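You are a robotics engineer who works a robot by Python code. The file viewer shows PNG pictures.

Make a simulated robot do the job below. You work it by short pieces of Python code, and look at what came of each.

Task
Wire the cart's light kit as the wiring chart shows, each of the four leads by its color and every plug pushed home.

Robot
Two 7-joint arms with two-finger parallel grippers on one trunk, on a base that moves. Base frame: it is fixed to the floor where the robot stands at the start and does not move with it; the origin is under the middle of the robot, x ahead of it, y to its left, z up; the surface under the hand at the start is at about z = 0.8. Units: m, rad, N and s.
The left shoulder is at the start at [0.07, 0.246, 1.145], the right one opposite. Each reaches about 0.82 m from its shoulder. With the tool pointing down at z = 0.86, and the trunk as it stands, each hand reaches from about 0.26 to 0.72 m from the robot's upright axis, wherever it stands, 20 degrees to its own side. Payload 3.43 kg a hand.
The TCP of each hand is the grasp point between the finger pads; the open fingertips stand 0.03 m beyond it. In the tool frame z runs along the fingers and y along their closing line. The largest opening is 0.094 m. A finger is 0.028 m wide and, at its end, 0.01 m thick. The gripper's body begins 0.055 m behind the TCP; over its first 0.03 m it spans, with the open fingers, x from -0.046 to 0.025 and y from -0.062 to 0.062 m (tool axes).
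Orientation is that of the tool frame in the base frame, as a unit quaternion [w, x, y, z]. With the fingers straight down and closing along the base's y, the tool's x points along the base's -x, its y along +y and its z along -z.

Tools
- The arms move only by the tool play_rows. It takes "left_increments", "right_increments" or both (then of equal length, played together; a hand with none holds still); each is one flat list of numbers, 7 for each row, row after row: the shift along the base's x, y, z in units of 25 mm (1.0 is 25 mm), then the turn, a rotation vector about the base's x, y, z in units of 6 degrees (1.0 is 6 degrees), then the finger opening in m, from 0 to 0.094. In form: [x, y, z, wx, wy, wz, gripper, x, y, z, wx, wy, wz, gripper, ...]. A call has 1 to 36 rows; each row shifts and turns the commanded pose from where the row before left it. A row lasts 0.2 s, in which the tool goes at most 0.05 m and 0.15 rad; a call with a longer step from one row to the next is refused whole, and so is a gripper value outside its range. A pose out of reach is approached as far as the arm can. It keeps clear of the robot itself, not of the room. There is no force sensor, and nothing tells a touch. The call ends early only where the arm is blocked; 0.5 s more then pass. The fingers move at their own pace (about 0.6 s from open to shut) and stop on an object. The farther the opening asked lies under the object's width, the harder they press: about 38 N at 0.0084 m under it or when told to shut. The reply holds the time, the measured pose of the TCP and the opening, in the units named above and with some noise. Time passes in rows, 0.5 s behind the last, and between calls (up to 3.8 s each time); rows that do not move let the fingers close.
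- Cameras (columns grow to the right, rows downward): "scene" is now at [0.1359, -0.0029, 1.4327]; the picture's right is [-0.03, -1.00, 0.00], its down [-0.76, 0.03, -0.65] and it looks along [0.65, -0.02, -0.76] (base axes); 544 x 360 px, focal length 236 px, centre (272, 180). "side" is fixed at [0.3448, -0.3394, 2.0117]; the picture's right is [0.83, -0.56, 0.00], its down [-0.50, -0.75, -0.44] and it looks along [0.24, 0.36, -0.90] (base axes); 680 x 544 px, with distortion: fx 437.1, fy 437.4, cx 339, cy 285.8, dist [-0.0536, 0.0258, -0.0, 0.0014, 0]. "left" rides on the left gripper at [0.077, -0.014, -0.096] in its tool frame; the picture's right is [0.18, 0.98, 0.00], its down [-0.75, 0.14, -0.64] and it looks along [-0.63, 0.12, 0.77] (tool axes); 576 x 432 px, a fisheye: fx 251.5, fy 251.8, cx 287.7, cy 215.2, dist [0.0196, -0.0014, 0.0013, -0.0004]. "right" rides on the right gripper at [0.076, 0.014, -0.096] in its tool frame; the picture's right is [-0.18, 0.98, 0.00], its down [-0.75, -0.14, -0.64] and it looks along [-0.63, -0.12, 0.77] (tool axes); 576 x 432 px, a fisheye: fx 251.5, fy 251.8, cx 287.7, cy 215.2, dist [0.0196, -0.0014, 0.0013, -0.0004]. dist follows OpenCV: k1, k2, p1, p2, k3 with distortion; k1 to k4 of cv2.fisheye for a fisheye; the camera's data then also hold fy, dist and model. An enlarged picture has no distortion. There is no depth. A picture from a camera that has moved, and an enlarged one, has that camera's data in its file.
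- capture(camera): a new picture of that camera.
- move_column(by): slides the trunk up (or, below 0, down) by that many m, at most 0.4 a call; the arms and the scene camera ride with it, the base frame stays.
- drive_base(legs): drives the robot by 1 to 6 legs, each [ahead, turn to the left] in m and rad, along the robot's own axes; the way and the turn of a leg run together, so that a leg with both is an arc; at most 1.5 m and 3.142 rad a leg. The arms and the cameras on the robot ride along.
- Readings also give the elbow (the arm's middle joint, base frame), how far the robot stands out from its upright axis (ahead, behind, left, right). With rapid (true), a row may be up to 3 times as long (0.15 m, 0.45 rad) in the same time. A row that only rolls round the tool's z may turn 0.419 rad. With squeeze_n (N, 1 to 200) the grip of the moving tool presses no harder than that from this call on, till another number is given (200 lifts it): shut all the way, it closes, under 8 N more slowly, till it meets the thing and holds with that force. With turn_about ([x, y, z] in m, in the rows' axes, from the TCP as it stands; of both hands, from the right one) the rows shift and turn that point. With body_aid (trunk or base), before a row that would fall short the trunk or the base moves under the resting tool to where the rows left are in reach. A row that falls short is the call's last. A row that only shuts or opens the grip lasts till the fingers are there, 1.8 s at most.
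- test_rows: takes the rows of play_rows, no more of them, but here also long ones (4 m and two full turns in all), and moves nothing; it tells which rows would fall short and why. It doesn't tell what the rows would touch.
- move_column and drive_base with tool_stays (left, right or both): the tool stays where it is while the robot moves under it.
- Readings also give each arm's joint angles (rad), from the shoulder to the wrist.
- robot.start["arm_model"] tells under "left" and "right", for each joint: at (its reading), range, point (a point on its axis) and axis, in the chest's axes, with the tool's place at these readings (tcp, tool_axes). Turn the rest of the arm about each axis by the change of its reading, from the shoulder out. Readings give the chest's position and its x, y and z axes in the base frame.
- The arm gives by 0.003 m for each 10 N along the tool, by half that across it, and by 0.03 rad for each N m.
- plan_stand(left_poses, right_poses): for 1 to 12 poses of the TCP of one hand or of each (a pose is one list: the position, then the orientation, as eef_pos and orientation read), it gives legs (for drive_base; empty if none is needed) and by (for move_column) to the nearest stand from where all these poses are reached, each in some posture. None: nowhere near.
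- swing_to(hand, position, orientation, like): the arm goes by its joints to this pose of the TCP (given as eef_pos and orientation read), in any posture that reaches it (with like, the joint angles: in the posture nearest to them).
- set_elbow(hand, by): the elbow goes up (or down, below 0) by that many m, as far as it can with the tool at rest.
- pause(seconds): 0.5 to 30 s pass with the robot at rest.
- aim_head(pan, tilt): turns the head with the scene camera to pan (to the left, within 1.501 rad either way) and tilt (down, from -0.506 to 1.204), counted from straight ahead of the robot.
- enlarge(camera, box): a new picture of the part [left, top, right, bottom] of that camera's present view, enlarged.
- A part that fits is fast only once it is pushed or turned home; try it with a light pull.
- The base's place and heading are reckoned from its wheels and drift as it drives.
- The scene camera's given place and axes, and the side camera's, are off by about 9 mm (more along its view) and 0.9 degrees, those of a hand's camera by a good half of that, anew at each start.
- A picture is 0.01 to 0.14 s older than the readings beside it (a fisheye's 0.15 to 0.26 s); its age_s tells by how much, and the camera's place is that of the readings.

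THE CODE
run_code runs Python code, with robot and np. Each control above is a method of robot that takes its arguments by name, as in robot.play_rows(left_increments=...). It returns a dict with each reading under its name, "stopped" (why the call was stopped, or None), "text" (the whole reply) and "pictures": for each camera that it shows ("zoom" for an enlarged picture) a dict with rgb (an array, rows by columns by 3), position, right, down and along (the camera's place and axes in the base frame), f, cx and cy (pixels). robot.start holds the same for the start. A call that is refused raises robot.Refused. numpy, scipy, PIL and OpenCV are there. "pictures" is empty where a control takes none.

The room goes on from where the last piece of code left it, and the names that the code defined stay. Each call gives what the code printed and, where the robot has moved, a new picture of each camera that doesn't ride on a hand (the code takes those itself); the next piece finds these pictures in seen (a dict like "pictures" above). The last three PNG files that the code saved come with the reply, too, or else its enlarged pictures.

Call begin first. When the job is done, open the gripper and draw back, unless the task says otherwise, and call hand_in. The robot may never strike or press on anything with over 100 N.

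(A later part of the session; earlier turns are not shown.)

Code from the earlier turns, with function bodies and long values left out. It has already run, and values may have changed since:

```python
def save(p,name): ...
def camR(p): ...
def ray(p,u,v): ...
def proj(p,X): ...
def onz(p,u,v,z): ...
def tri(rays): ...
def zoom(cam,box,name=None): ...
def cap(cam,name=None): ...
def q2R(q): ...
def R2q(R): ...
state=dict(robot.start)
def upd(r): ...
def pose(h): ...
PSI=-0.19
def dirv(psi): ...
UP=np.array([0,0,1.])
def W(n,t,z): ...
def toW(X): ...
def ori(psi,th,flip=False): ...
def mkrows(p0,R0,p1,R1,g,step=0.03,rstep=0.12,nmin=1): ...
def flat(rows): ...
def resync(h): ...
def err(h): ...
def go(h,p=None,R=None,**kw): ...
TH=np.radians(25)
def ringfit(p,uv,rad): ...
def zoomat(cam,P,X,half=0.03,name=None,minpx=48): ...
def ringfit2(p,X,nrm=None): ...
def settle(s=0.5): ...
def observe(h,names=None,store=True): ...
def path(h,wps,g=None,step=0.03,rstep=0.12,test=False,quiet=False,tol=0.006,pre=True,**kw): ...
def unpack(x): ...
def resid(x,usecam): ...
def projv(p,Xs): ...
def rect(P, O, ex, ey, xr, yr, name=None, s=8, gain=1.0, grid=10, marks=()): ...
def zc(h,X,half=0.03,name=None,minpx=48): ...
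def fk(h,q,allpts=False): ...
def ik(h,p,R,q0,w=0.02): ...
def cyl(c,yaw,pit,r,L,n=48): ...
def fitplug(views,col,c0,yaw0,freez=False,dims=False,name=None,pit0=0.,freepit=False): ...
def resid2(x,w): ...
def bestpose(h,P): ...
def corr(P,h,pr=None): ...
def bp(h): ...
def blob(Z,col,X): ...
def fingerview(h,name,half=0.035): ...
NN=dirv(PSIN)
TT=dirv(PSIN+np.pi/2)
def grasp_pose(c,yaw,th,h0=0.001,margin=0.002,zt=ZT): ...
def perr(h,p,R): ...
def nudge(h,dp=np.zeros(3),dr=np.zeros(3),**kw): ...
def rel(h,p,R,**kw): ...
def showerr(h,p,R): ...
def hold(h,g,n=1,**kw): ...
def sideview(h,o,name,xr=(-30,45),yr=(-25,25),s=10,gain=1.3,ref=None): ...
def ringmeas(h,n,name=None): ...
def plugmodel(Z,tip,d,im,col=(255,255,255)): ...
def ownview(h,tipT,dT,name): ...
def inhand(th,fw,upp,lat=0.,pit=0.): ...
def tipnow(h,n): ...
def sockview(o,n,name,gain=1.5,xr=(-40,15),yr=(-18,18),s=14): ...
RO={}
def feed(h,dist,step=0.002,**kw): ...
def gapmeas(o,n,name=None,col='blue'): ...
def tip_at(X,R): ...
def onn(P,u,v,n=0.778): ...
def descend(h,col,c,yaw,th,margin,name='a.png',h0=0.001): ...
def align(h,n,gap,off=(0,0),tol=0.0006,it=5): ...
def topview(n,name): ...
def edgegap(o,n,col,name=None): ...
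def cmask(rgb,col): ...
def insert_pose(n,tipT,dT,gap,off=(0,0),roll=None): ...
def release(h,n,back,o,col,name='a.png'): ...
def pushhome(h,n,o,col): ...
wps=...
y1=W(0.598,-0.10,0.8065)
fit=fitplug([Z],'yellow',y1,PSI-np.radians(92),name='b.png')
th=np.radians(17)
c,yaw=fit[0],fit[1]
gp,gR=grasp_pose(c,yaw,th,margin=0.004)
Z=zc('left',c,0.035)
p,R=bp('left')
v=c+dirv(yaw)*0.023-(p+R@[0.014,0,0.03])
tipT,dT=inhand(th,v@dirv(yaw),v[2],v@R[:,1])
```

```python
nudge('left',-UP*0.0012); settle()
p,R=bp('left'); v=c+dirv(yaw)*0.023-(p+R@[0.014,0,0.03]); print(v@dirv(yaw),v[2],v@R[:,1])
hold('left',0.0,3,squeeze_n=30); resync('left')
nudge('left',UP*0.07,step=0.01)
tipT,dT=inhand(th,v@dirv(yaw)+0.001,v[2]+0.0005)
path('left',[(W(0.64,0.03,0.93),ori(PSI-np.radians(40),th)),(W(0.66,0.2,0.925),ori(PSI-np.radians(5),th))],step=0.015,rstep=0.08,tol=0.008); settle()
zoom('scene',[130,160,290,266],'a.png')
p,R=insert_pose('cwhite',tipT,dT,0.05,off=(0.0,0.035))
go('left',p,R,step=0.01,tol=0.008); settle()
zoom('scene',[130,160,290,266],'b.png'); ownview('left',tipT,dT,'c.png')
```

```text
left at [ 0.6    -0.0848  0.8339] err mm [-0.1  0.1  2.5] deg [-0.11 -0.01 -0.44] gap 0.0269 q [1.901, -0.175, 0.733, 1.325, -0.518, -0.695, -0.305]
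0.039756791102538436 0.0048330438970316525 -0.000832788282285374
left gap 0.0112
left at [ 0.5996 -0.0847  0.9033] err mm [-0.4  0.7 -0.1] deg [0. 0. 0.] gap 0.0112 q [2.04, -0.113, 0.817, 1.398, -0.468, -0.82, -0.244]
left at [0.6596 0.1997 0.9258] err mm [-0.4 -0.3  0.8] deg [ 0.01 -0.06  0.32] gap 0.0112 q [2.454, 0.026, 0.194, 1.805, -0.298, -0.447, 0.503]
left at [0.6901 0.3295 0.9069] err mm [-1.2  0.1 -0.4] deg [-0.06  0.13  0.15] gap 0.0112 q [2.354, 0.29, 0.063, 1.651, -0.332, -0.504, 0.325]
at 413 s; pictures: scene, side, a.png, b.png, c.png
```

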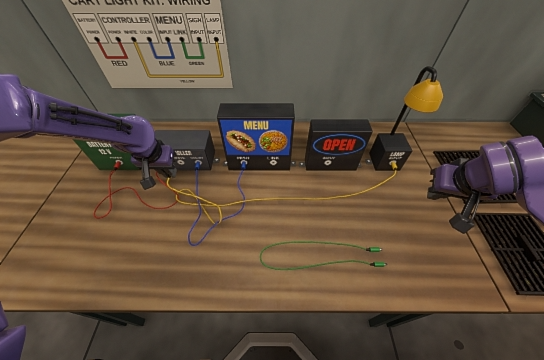

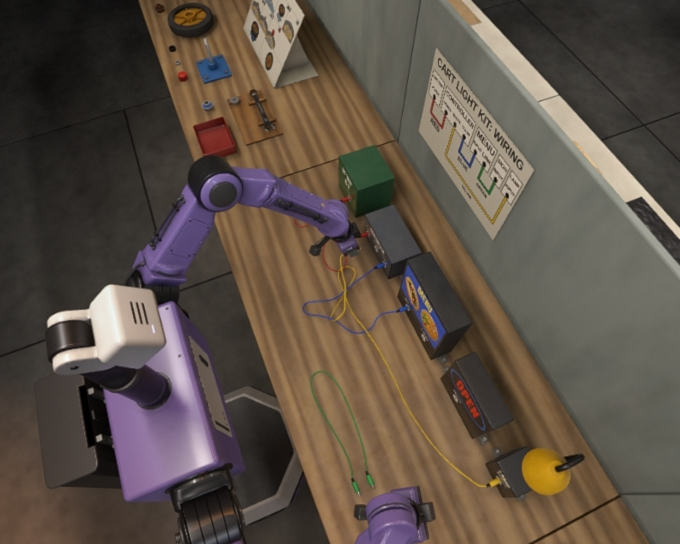

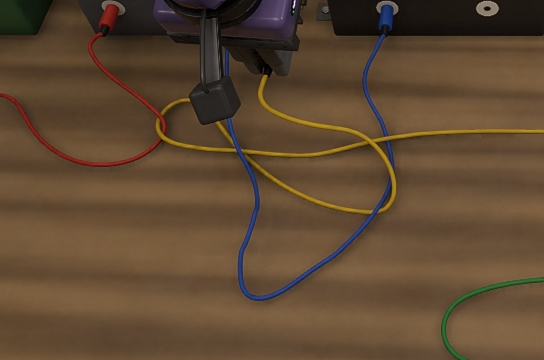

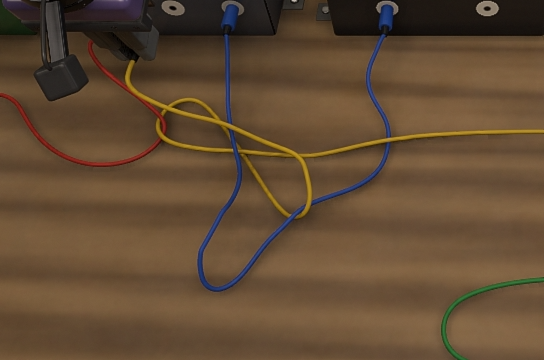

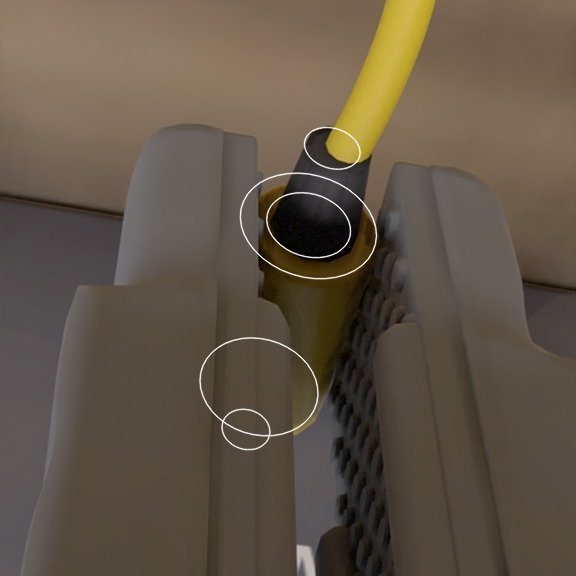

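```python
wps=[(W(0.60,-0.12,0.98),ori(PSI,TH)),(W(0.66,0.05,0.96),ori(PSI+np.radians(28),np.radians(32))),(W(0.68,0.115,0.945),ori(PSI+np.radians(40),np.radians(35))),(W(0.68,0.12,0.90),None)]
ok=path('right',wps,test=True)
r=upd(robot.set_elbow(hand='right',by=0.2)); print(state['right_joint angles'],toW(np.array(state['right_elbow'])),err('right'))
if path('right',wps,test=True):
    path('right',wps); settle(); cap('right','a.png'); RO[('right','cwhite')]=ringmeas('right','cwhite')
    p,R=insert_pose('cwhite',tipT,dT,0.025,off=(0,0.012)); rel('left',p,R,step=0.012,tol=0.008); settle()
    sideview('left','right','b.png',xr=(-20,50),yr=(-15,30))
```

```text
TEST right every row is in reach
[1.021, 1.663, 2.18, 2.281, 0.836, 1.567, -2.662] [ 0.184  -0.5185  1.1664] (array([-0.002 , -0.0005,  0.0001]), array([ 0.002 , -0.0028,  0.0018]))
TEST right every row is in reach
right at [0.6791 0.1168 0.8991] err mm [-0.9 -3.2 -0.9] deg [ 0.09  0.05 -0.16] gap 0.0 q [1.37, 0.22, 1.564, 1.45, 0.703, 1.159, -2.791]
right cwhite ring off mm [ 0.   -1.43  0.51] r 11.01
left at [0.7156 0.3306 0.8854] err mm [-1.9  1.8  0. ] deg [-0.21 -0.16  0.33] gap 0.0112 q [2.239, 0.288, 0.103, 1.515, -0.325, -0.529, 0.321]
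at 423 s; pictures: scene, side, a.png, b.png
```

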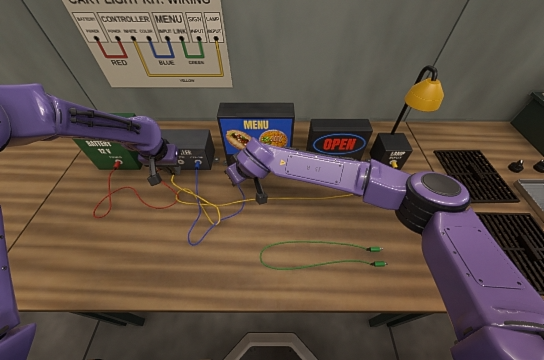

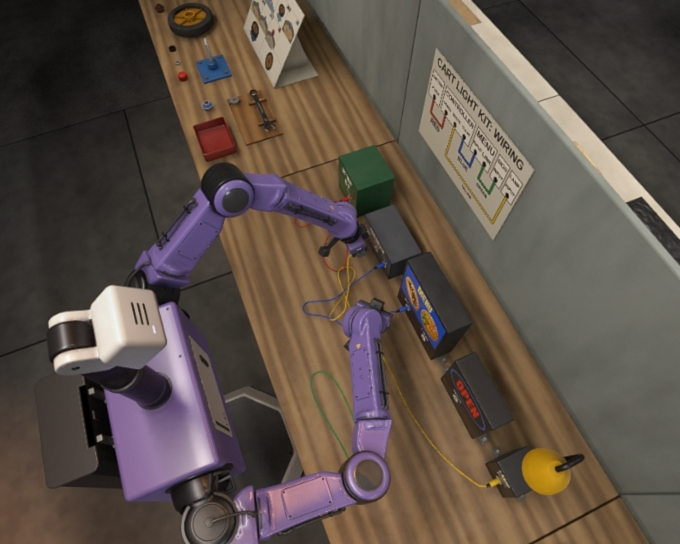

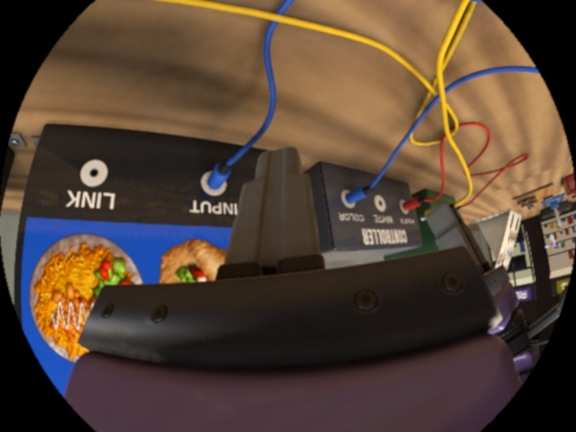

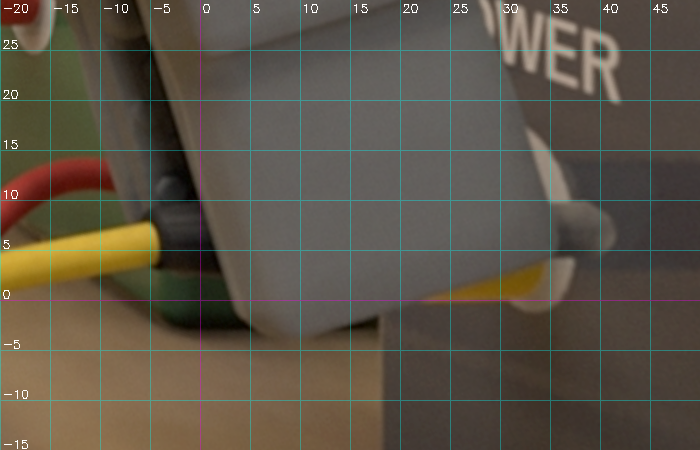

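```python
tipT,dT=inhand(th,0.0408,0.0063,pit=np.radians(0.6))
align('left','cwhite',0.014,(0,0),tol=0.001,it=2)
align('left','cwhite',0.004,(0,0))
sockview('right','cwhite','a.png'); topview('cwhite','b.png')
```

```text
tip-socket mm (n,t,z) [-14.35   0.22  -0.64] yaw 0.19 pitch -0.22
   tip-socket mm (n,t,z) [-3.59  0.21 -0.8 ] yaw 0.22 pitch -0.25
   tip-socket mm (n,t,z) [-3.4   0.65 -0.28] yaw 0.2 pitch -0.2
   tip-socket mm (n,t,z) [-4.02 -0.82  0.57] yaw 0.2 pitch -0.22
   tip-socket mm (n,t,z) [-3.99  0.33  0.32] yaw 0.23 pitch -0.2
   ring off [ 0.   -1.38 -0.02]
at 429 s; pictures: scene, side, a.png, b.png
```

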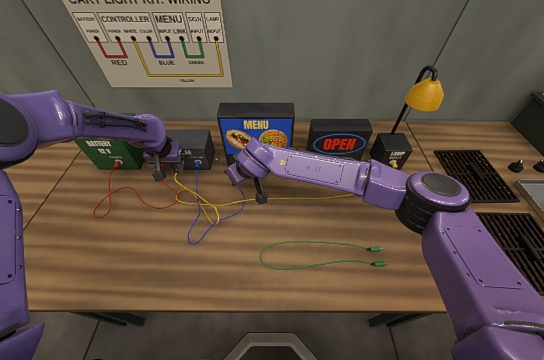

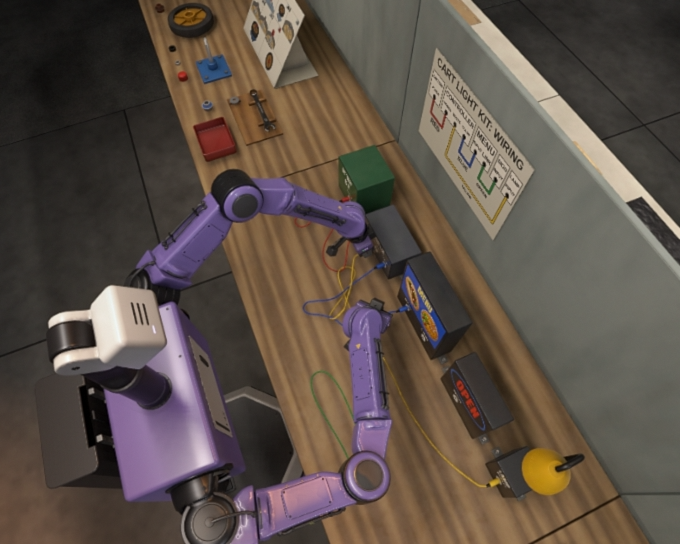

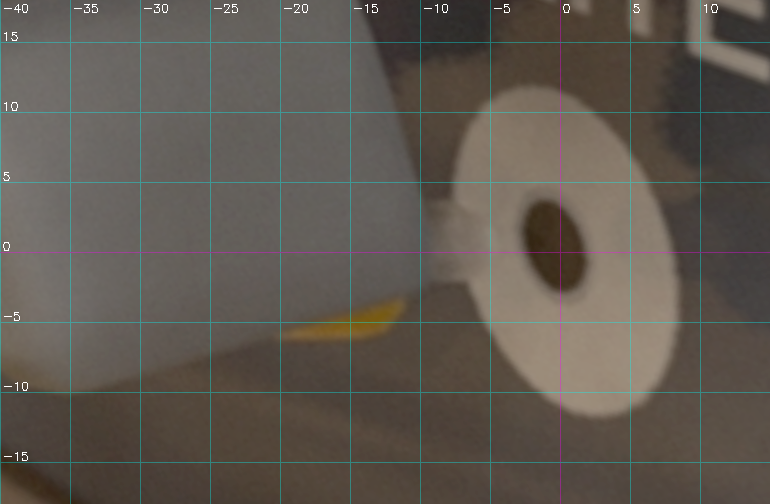

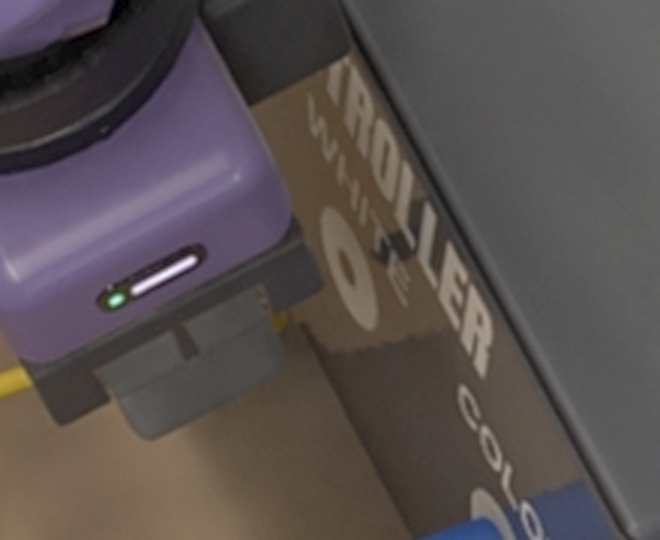

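```python
nudge('left',NN*0.001-UP*0.0002-TT*0.0002)
pushhome('left','cwhite','right','yellow')
```

```text
left at [0.7389 0.3286 0.8729] err mm [-0.6  0.8  0.4] deg [-0.21  0.02  0.55] gap 0.0112 q [2.136, 0.284, 0.145, 1.367, -0.288, -0.607, 0.314]
left at [0.743  0.3293 0.8704] err mm [-2.6  1.6 -2.1] deg [-0.22  0.25  0.44] gap 0.0112 q [2.115, 0.284, 0.154, 1.332, -0.278, -0.63, 0.312]
   tip-socket mm (n,t,z) [ 1.78  0.46 -0.73] yaw 0.17 pitch -0.44
   ring edge 9.07 plug edge -4.57 -> gap 10.45
left at [0.7461 0.3293 0.8721] err mm [-3.5  1.5 -0.4] deg [-0.37  0.46  0.53] gap 0.0112 q [2.105, 0.281, 0.159, 1.311, -0.271, -0.646, 0.314]
   tip-socket mm (n,t,z) [ 4.64  0.32 -0.64] yaw 0.38 pitch -0.59
left at [0.748  0.3283 0.8724] err mm [-6.6  0.5 -0.1] deg [-0.27  0.6   0.56] gap 0.0112 q [2.093, 0.281, 0.164, 1.29, -0.262, -0.665, 0.314]
   tip-socket mm (n,t,z) [ 6.37 -0.35 -0.33] yaw 0.34 pitch -0.85
   ring edge 7.36 plug edge -2.43 -> gap 6.55
left at [0.7508 0.3303 0.8715] err mm [-7.3  2.5 -1. ] deg [-0.25  0.6   0.44] gap 0.0112 q [2.08, 0.283, 0.173, 1.267, -0.257, -0.679, 0.309]
   tip-socket mm (n,t,z) [ 9.6   0.97 -0.08] yaw 0.13 pitch -0.78
   ring edge 7.29 plug edge 2.29 -> gap 1.77
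left at [0.7509 0.3304 0.8716] err mm [-9.7  2.5 -0.9] deg [-0.28  0.94  0.44] gap 0.0112 q [2.073, 0.279, 0.176, 1.253, -0.251, -0.691, 0.311]
   tip-socket mm (n,t,z) [ 9.54  0.47 -0.75] yaw 0.09 pitch -1.22
   ring edge 8.00 plug edge 2.86 -> gap 1.91
at 436 s; pictures: scene, side, a.png, b.png, c.png
```

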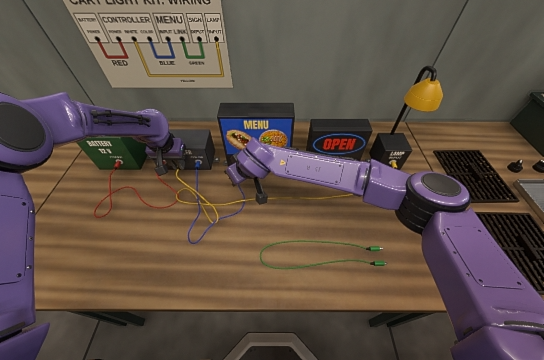

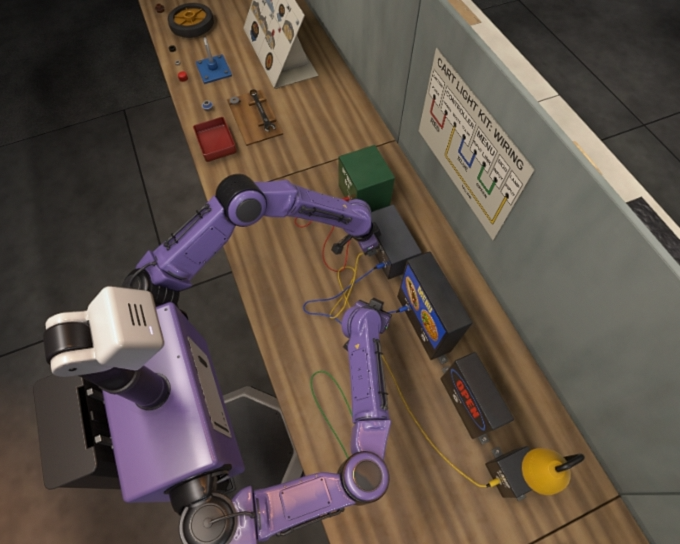

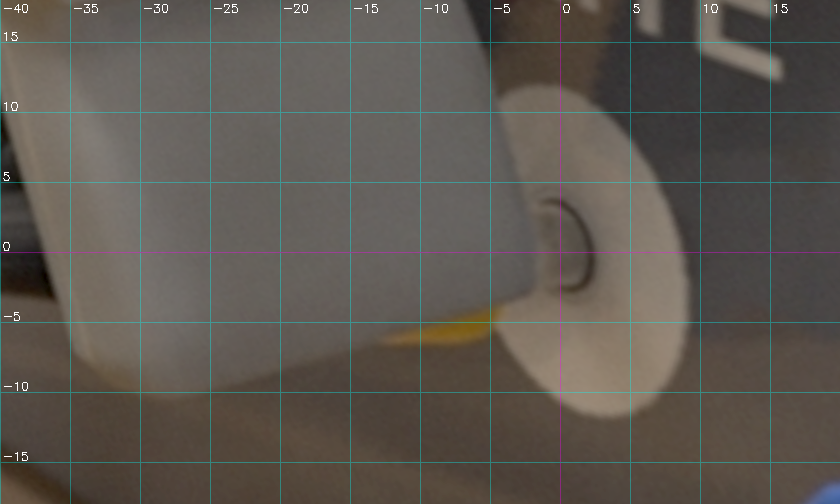

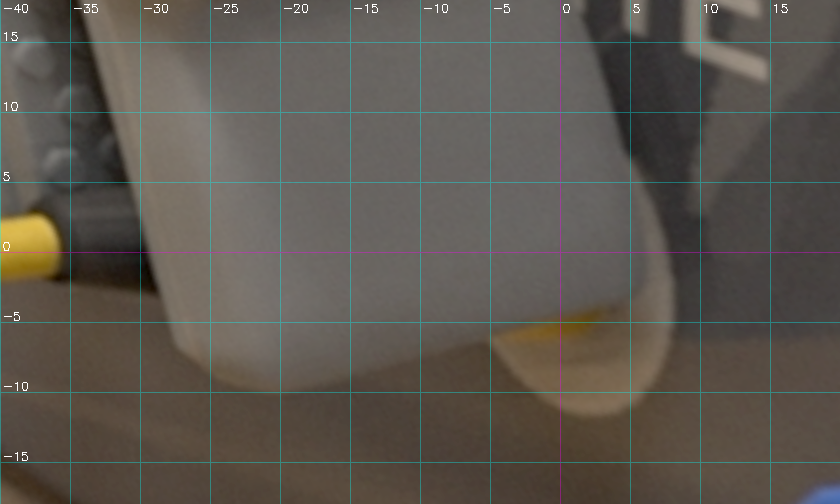

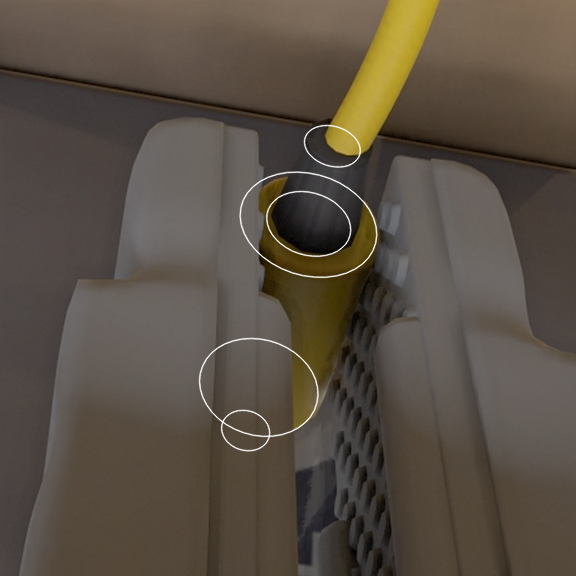

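```python
release('left','cwhite',0.0083,'right','yellow','a.png')
nudge('left',-NN*0.03+UP*0.04,step=0.015); settle(); cap('left','b.png')
```

```text
left at [0.7504 0.3303 0.871 ] err mm [-0.4  2.5 -1.5] deg [-0.15 -0.33  0.32] gap 0.0112 q [2.1, 0.278, 0.159, 1.3, -0.271, -0.637, 0.311]
   tip-socket mm (n,t,z) [ 9.61  0.69 -0.59] yaw 0.11 pitch 0.08
left at [0.7504 0.3303 0.8711] err mm [-2.4  2.5 -1.4] deg [-0.19 -0.09  0.44] gap 0.0112 q [2.094, 0.276, 0.161, 1.292, -0.267, -0.642, 0.311]
left gap 0.027
left at [0.7327 0.3296 0.9063] err mm [-0.1  2.  -1.2] deg [-0.29 -0.21  0.43] gap 0.027 q [2.239, 0.286, 0.126, 1.435, -0.271, -0.641, 0.325]
   ring edge 8.36 plug edge 3.93 -> gap 1.24
left at [0.7012 0.3297 0.946 ] err mm [-1.6  2.1 -1.5] deg [-0.28 -0.33  0.43] gap 0.027 q [2.421, 0.293, 0.082, 1.604, -0.271, -0.649, 0.34]
at 443 s; pictures: scene, side, a.png, b.png
```

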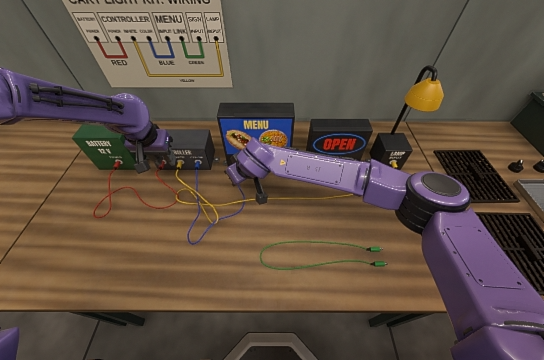

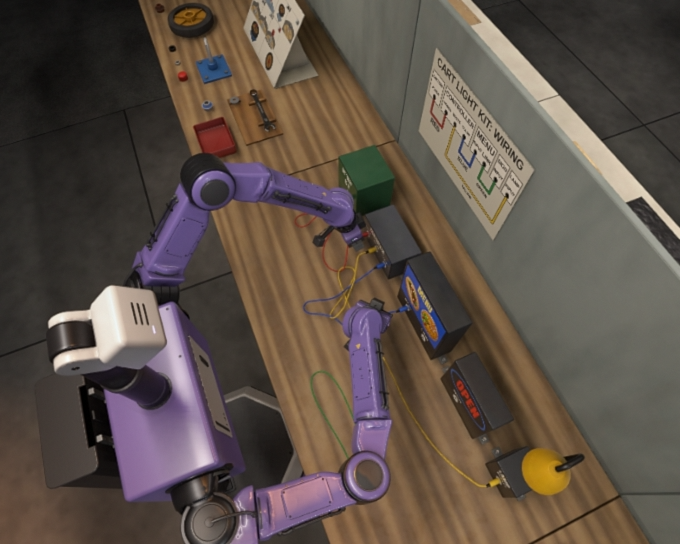

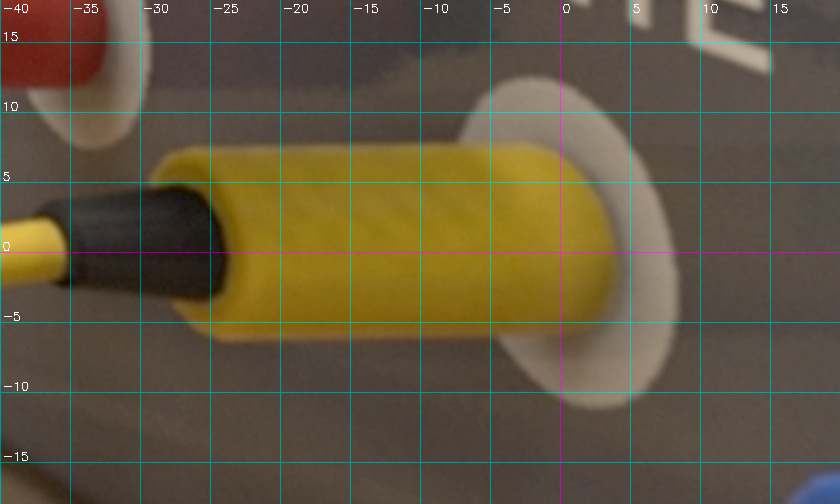

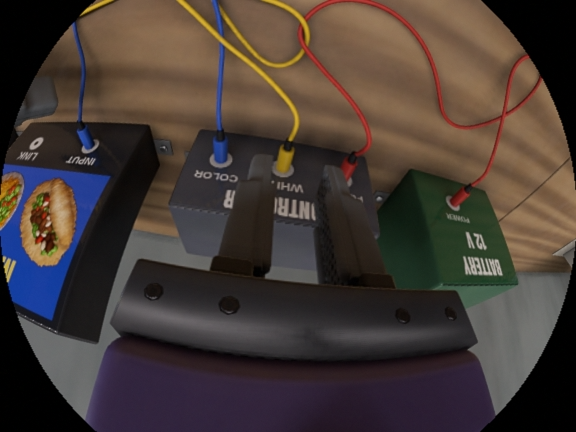

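```python
go('left',W(0.60,0.36,0.98),ori(PSI,np.radians(20)),g=0.0,tol=0.008)
go('right',W(0.66,0.11,0.96)); go('right',W(0.60,0.0,0.97),ori(PSI,np.radians(20)))
r=upd(robot.set_elbow(hand='right',by=0.17)); print(state['right_joint angles'],toW(np.array(state['right_elbow'])),err('right'))
go('right',W(0.51,-0.22,0.93),ori(PSI-np.radians(55),np.radians(8)),g=0.026); settle()
g1=onz(seen['scene'],375,249.5,0.8065); print(toW(g1))
Z=zc('right',g1,0.04); fit=fitplug([Z],'green',g1,PSI-np.radians(90),name='a.png')
th=np.radians(23); c,yaw=fit[0],fit[1]
gp,gR=grasp_pose(c,yaw,th,margin=0.0035)
path('right',[(gp+UP*0.03,gR),(gp,gR)],test=True); cap('right','b.png')
```

```text
left at [0.5984 0.3617 0.9762] err mm [-1.6  1.7 -3.8] deg [-0.09 -0.37  0.38] gap 0.0002 q [2.8, 0.354, -0.12, 2.075, -0.442, -0.424, 0.305]
right at [0.6604 0.109  0.9593] err mm [ 0.4 -1.  -0.7] deg [ 0.08  0.08 -0.19] gap 0.0 q [1.47, 0.284, 1.599, 1.592, 0.738, 1.274, -2.787]
right at [ 0.6009 -0.0007  0.968 ] err mm [ 0.9 -0.7 -2. ] deg [ 0.09 -0.24 -0.06] gap 0.0 q [1.593, 0.457, 1.553, 1.857, 0.672, 1.812, -2.29]
[2.297, 0.185, 0.85, 1.857, 1.539, 1.023, -1.965] [ 0.4043 -0.2563  1.3225] (array([-0.0002, -0.0008, -0.001 ]), array([-0.0029, -0.0041, -0.0036]))
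right at [ 0.507  -0.2213  0.929 ] err mm [-3.  -1.3 -1. ] deg [ 0.02  0.05 -0.22] gap 0.026 q [2.569, 0.712, 0.387, 2.274, 1.506, 1.098, -1.393]
[ 0.4893 -0.2577  0.8065]
green centre [ 0.4886 -0.266   0.8065] yaw -88.5 pit 0.0 r 0.0065 L 0.026 rms [0.34]
TEST right every row is in reach
at 451 s; pictures: scene, side, a.png, b.png
```

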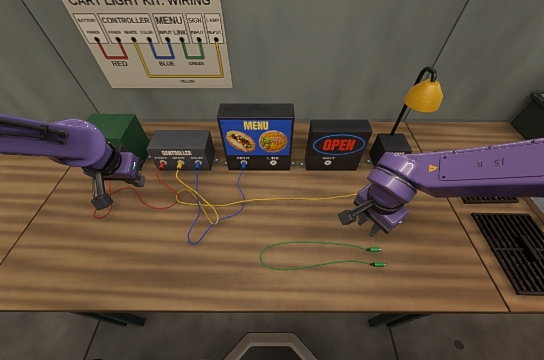

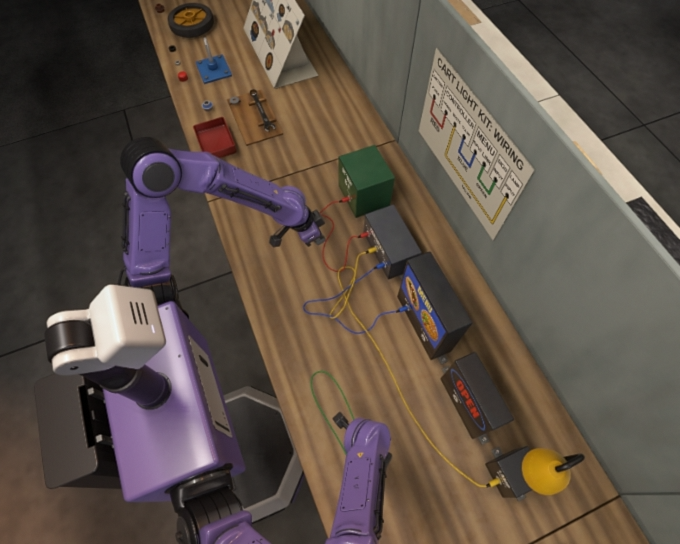

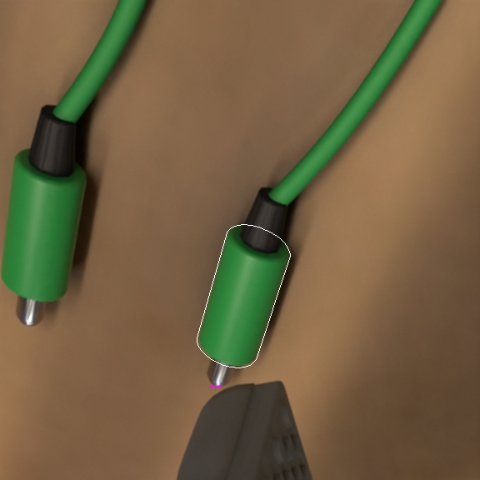

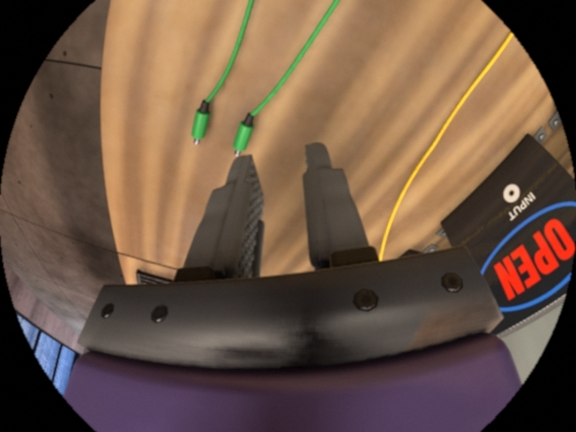

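```python
go('right',gp+UP*0.03,gR,tol=0.008); settle()
Z=zc('right',c,0.035); fit=fitplug([Z],'green',c,yaw,name='a.png')
fw,upp,lat,d=descend('right','green',fit[0],fit[1],th,0.0035,name='b.png',h0=0.0007)
tipT,dT=inhand(th,fw,upp,lat); ownview('right',tipT,dT,'c.png')
```

```text
right at [ 0.4895 -0.2522  0.8632] err mm [ 1.3 -1.3 -0.9] deg [ 0.09 -0.13 -0.25] gap 0.026 q [2.34, 0.499, 0.363, 2.229, 1.309, 1.176, -0.604]
green centre [ 0.4906 -0.2657  0.8065] yaw -88.9 pit 0.0 r 0.0065 L 0.026 rms [0.37]
right at [ 0.4886 -0.2498  0.8395] err mm [-1.3 -1.6 -0.3] deg [ 0.07  0.11 -0.16] gap 0.026 q [2.248, 0.473, 0.375, 2.183, 1.279, 1.15, -0.55]
   left to go mm [ 0.9 -0.  -5.4] deg [-0.04 -0.17  0.15]
green centre [ 0.4903 -0.2659  0.8065] yaw -89.2 pit 0.0 r 0.0065 L 0.026 rms [0.38]
right at [ 0.4894 -0.2498  0.8346] err mm [-1.1 -1.4  0.2] deg [ 0.11  0.04 -0.08] gap 0.026 q [2.232, 0.469, 0.375, 2.171, 1.272, 1.143, -0.545]
   left to go mm [ 0.5 -1.1 -1. ] deg [-0.07 -0.15 -0.21]
green centre [ 0.4887 -0.2652  0.8065] yaw -89.1 pit 0.0 r 0.0065 L 0.026 rms [0.38]
   pin tip from rear corner: fw 39.6 up 4.8 lat -1.1
at 456 s; pictures: scene, side, a.png, b.png, c.png
```

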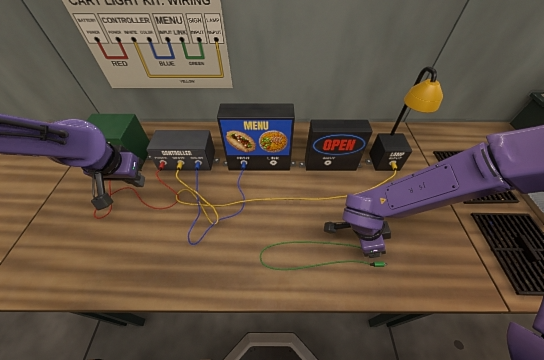

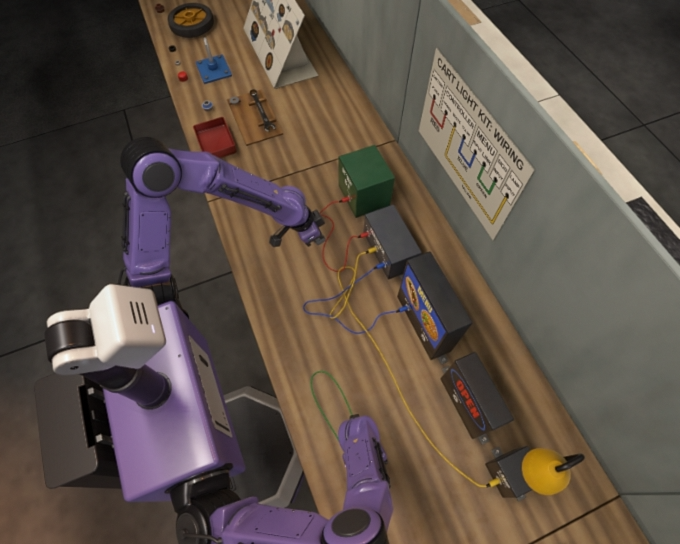

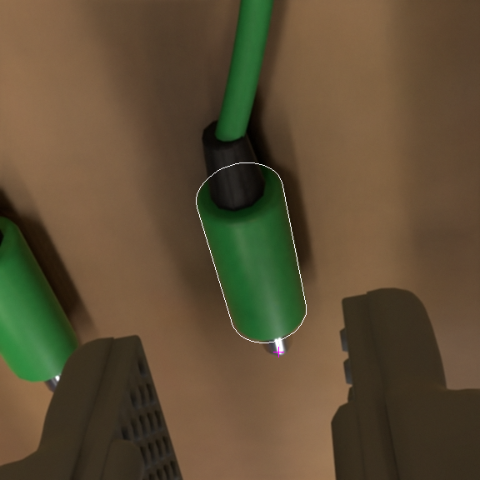

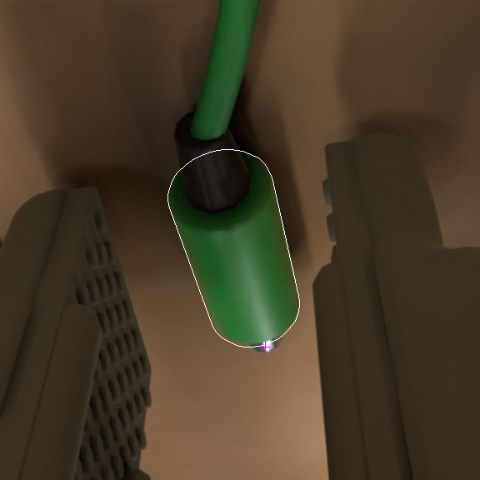

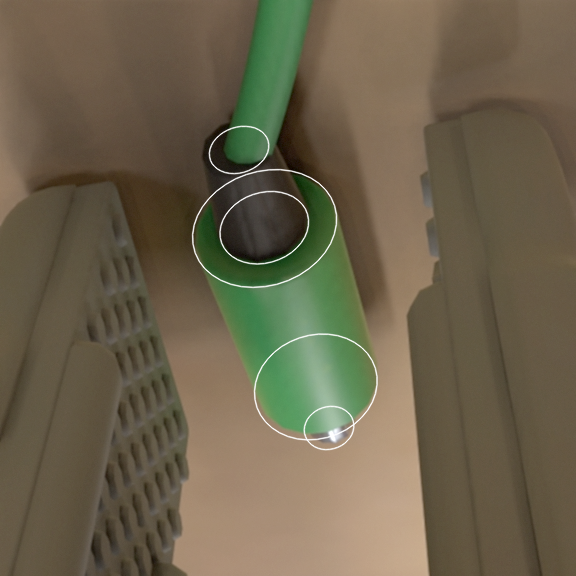

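```python
nudge('right',-UP*0.001); settle()
hold('right',0.0,3,squeeze_n=30); resync('right')
nudge('right',UP*0.06,step=0.01)
tipT,dT=inhand(th,0.0390,0.0060)
p,R=insert_pose('link',tipT,dT,0.045,off=(-0.045,0.008))
path('right',[(W(0.58,-0.16,0.905),ori(PSI-np.radians(50),th)),(W(0.66,-0.06,0.895),ori(PSI-np.radians(12),th)),(p,R)],step=0.015,rstep=0.08,tol=0.008); settle()
X1=ringmeas('right','link')
wps=[(W(0.67,0.26,0.95),ori(PSI-np.radians(38),np.radians(30))),(W(0.68,0.245,0.90),None)]
path('left',wps,tol=0.008); settle(); cap('left','a.png'); RO[('left','link')]=ringmeas('left','link')
p,R=insert_pose('link',tipT,dT,0.03,off=(0,0.003)); rel('right',p,R,step=0.015,tol=0.008); settle()
sideview('right','left','b.png',xr=(-20,50),yr=(-15,30)); ownview('right',tipT,dT,'c.png')
p,R=insert_pose('link',tipT,dT,-0.02); go('right',p,R,test=True)
```

```text
right at [ 0.4904 -0.2497  0.8325] err mm [-0.1 -1.3 -0.9] deg [ 0.1   0.02 -0.17] gap 0.026 q [2.225, 0.468, 0.375, 2.169, 1.271, 1.141, -0.539]
right gap 0.0118
right at [ 0.4901 -0.2503  0.8935] err mm [ 0.3 -1.   0.8] deg [-0.02  0.16 -0.03] gap 0.0118 q [2.436, 0.506, 0.37, 2.248, 1.391, 1.22, -0.686]
right at [ 0.6946 -0.0329  0.8804] err mm [-0.8 -1.9 -0. ] deg [-0.03 -0.53  0.16] gap 0.0118 q [2.011, 0.147, 0.731, 1.534, 1.429, 0.86, -2.032]
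right link ring off mm [-0.    0.26 -0.87] r 11.06
left at [0.6789 0.2451 0.8989] err mm [-1.1  0.1 -1.1] deg [-0.15  0.27  0.4 ] gap 0.0002 q [2.286, 0.564, 0.326, 1.78, -0.656, -0.318, -0.206]
left link ring off mm [-0.    1.45  0.74] r 10.93
right at [0.71   0.0145 0.8757] err mm [-0.4 -1.3  0.4] deg [-0.21 -0.12  0.2 ] gap 0.0118 q [1.925, 0.019, 0.782, 1.34, 1.485, 0.929, -2.114]
TEST right every row is in reach
at 470 s; pictures: scene, side, a.png, b.png, c.png
```

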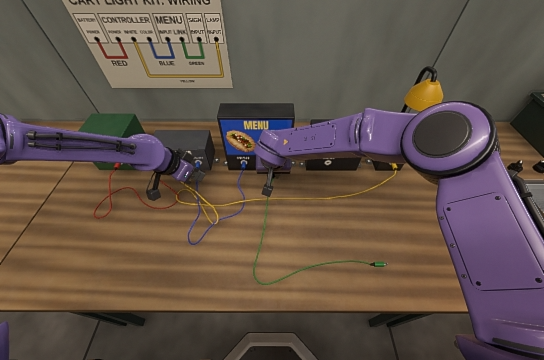

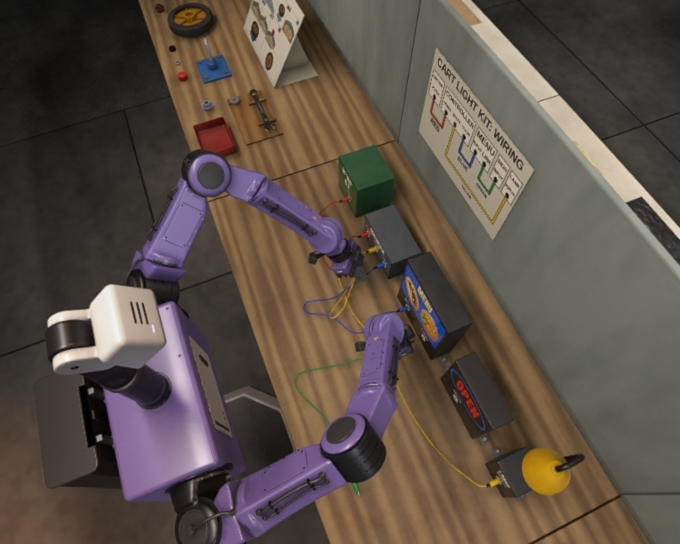

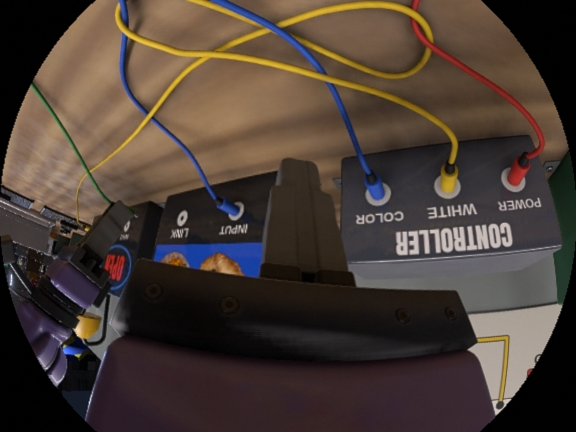

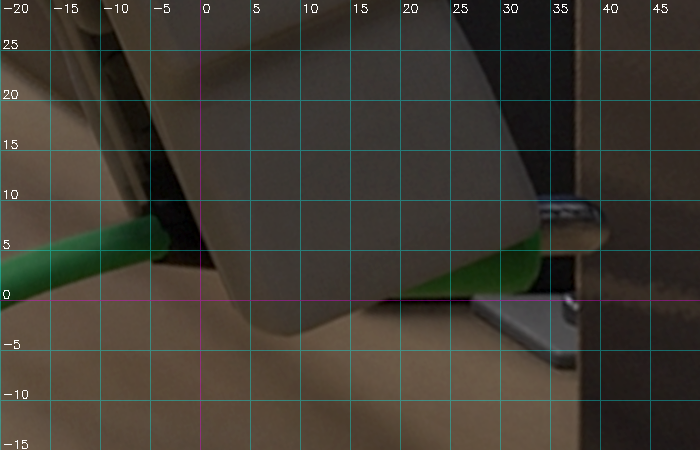

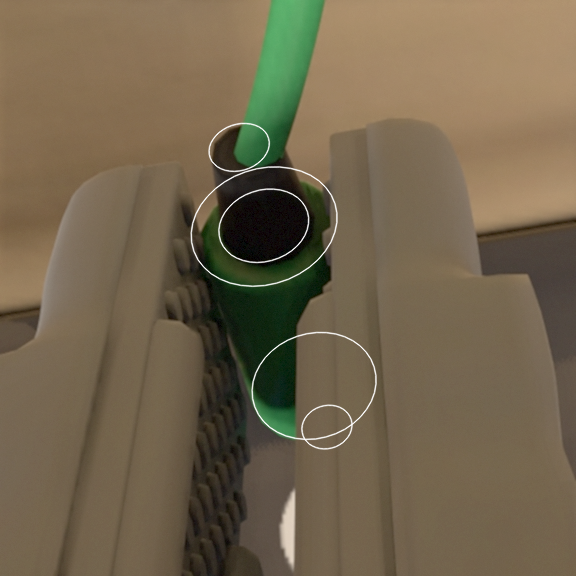

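```python
tipT,dT=inhand(th,0.0397,0.0066,pit=np.radians(0.6))
align('right','link',0.014,(0.0002,0),tol=0.001,it=2)
align('right','link',0.004,(0.0002,-0.0002))
sockview('left','link','a.png')
```

```text
tip-socket mm (n,t,z) [-13.65  -0.68   0.91] yaw 0.07 pitch 0.12
   tip-socket mm (n,t,z) [-3.76 -0.58 -0.9 ] yaw 0.04 pitch 0.12
   tip-socket mm (n,t,z) [-3.53  1.1  -0.48] yaw 0.04 pitch 0.18
   tip-socket mm (n,t,z) [-3.68  1.32 -0.38] yaw 0.03 pitch 0.18
   tip-socket mm (n,t,z) [-4.91 -0.73 -0.53] yaw 0.01 pitch 0.18
   tip-socket mm (n,t,z) [-3.33  1.28 -0.1 ] yaw 0.06 pitch 0.16
at 477 s; pictures: scene, side, a.png
```

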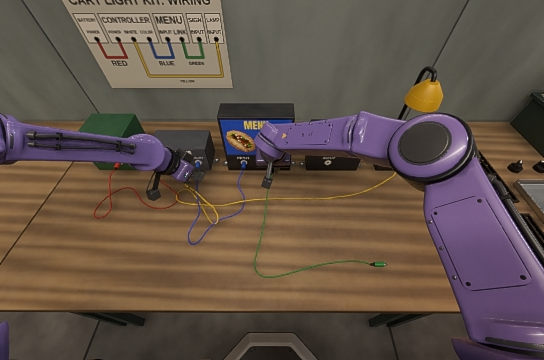

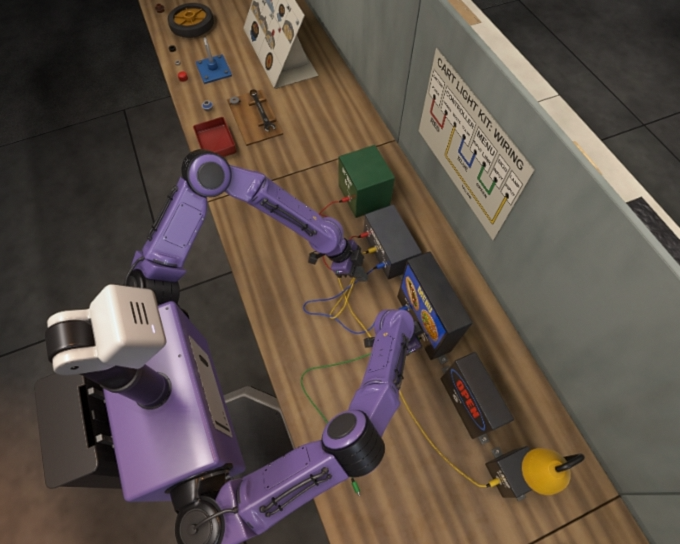

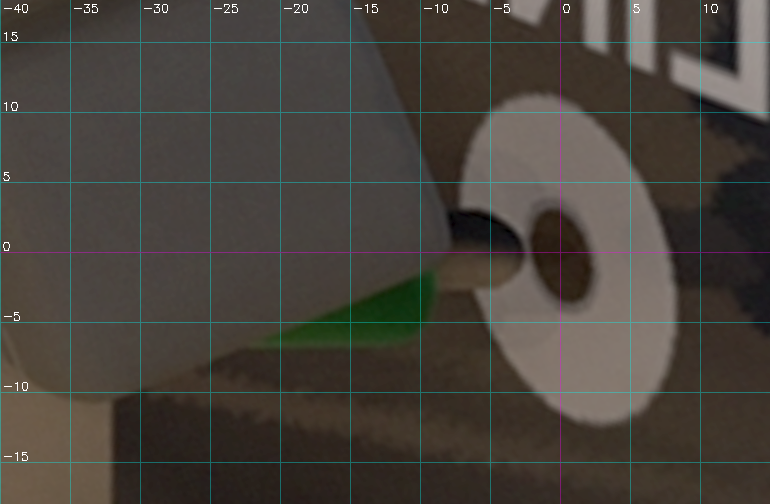

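```python
nudge('right',NN*0.001-TT*0.0006-UP*0.0002); settle(); v=tipnow('right','link')
if abs(v@TT)<0.001 and abs(v[2])<0.001: pushhome('right','link','left','green')
else: sockview('left','link','a.png')
```

```text
right at [0.7367 0.015  0.8723] err mm [ 0.1 -1.1  0.3] deg [-0.47 -0.21  0.14] gap 0.0118 q [1.85, -0.007, 0.801, 1.178, 1.534, 0.96, -2.251]
   tip-socket mm (n,t,z) [-2.42  0.66  0.28] yaw 0.08 pitch 0.18
right at [0.7424 0.0142 0.8735] err mm [-0.2 -1.9  1.5] deg [-0.39  0.13  0.15] gap 0.0118 q [1.834, -0.014, 0.808, 1.141, 1.546, 0.972, -2.286]
   tip-socket mm (n,t,z) [2.28 0.16 0.3 ] yaw -0.08 pitch -0.22
   ring edge 9.21 plug edge -2.64 -> gap 8.78
right at [0.7437 0.015  0.8727] err mm [-2.9 -1.1  0.7] deg [-0.5   0.35  0.01] gap 0.0118 q [1.826, -0.019, 0.812, 1.121, 1.555, 0.983, -2.307]
   tip-socket mm (n,t,z) [4.   0.47 0.79] yaw -0.07 pitch -0.43
right at [0.7462 0.0156 0.8728] err mm [-5.4 -0.5  0.8] deg [-0.54  0.71  0.02] gap 0.0118 q [1.813, -0.024, 0.815, 1.091, 1.566, 0.995, -2.337]
   tip-socket mm (n,t,z) [ 6.03  0.81 -0.3 ] yaw -0.09 pitch -0.77
   ring edge 9.29 plug edge 1.36 -> gap 4.83
right at [0.75   0.0149 0.8717] err mm [-5.1 -1.2 -0.3] deg [-0.41  0.38  0.16] gap 0.0118 q [1.805, -0.03, 0.817, 1.072, 1.567, 0.995, -2.346]
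   tip-socket mm (n,t,z) [10.6  -0.24 -0.37] yaw -0.04 pitch -0.56
   ring edge 9.36 plug edge 5.21 -> gap 1.04
right at [0.7502 0.0149 0.8719] err mm [-7.4 -1.2 -0.1] deg [-0.45  0.71  0.15] gap 0.0118 q [1.799, -0.033, 0.82, 1.056, 1.574, 1.004, -2.365]
   tip-socket mm (n,t,z) [ 9.28  0.49 -0.46] yaw 0.04 pitch -0.92
   ring edge 8.86 plug edge 4.64 -> gap 1.10
at 484 s; pictures: scene, side, a.png, b.png, c.png
```

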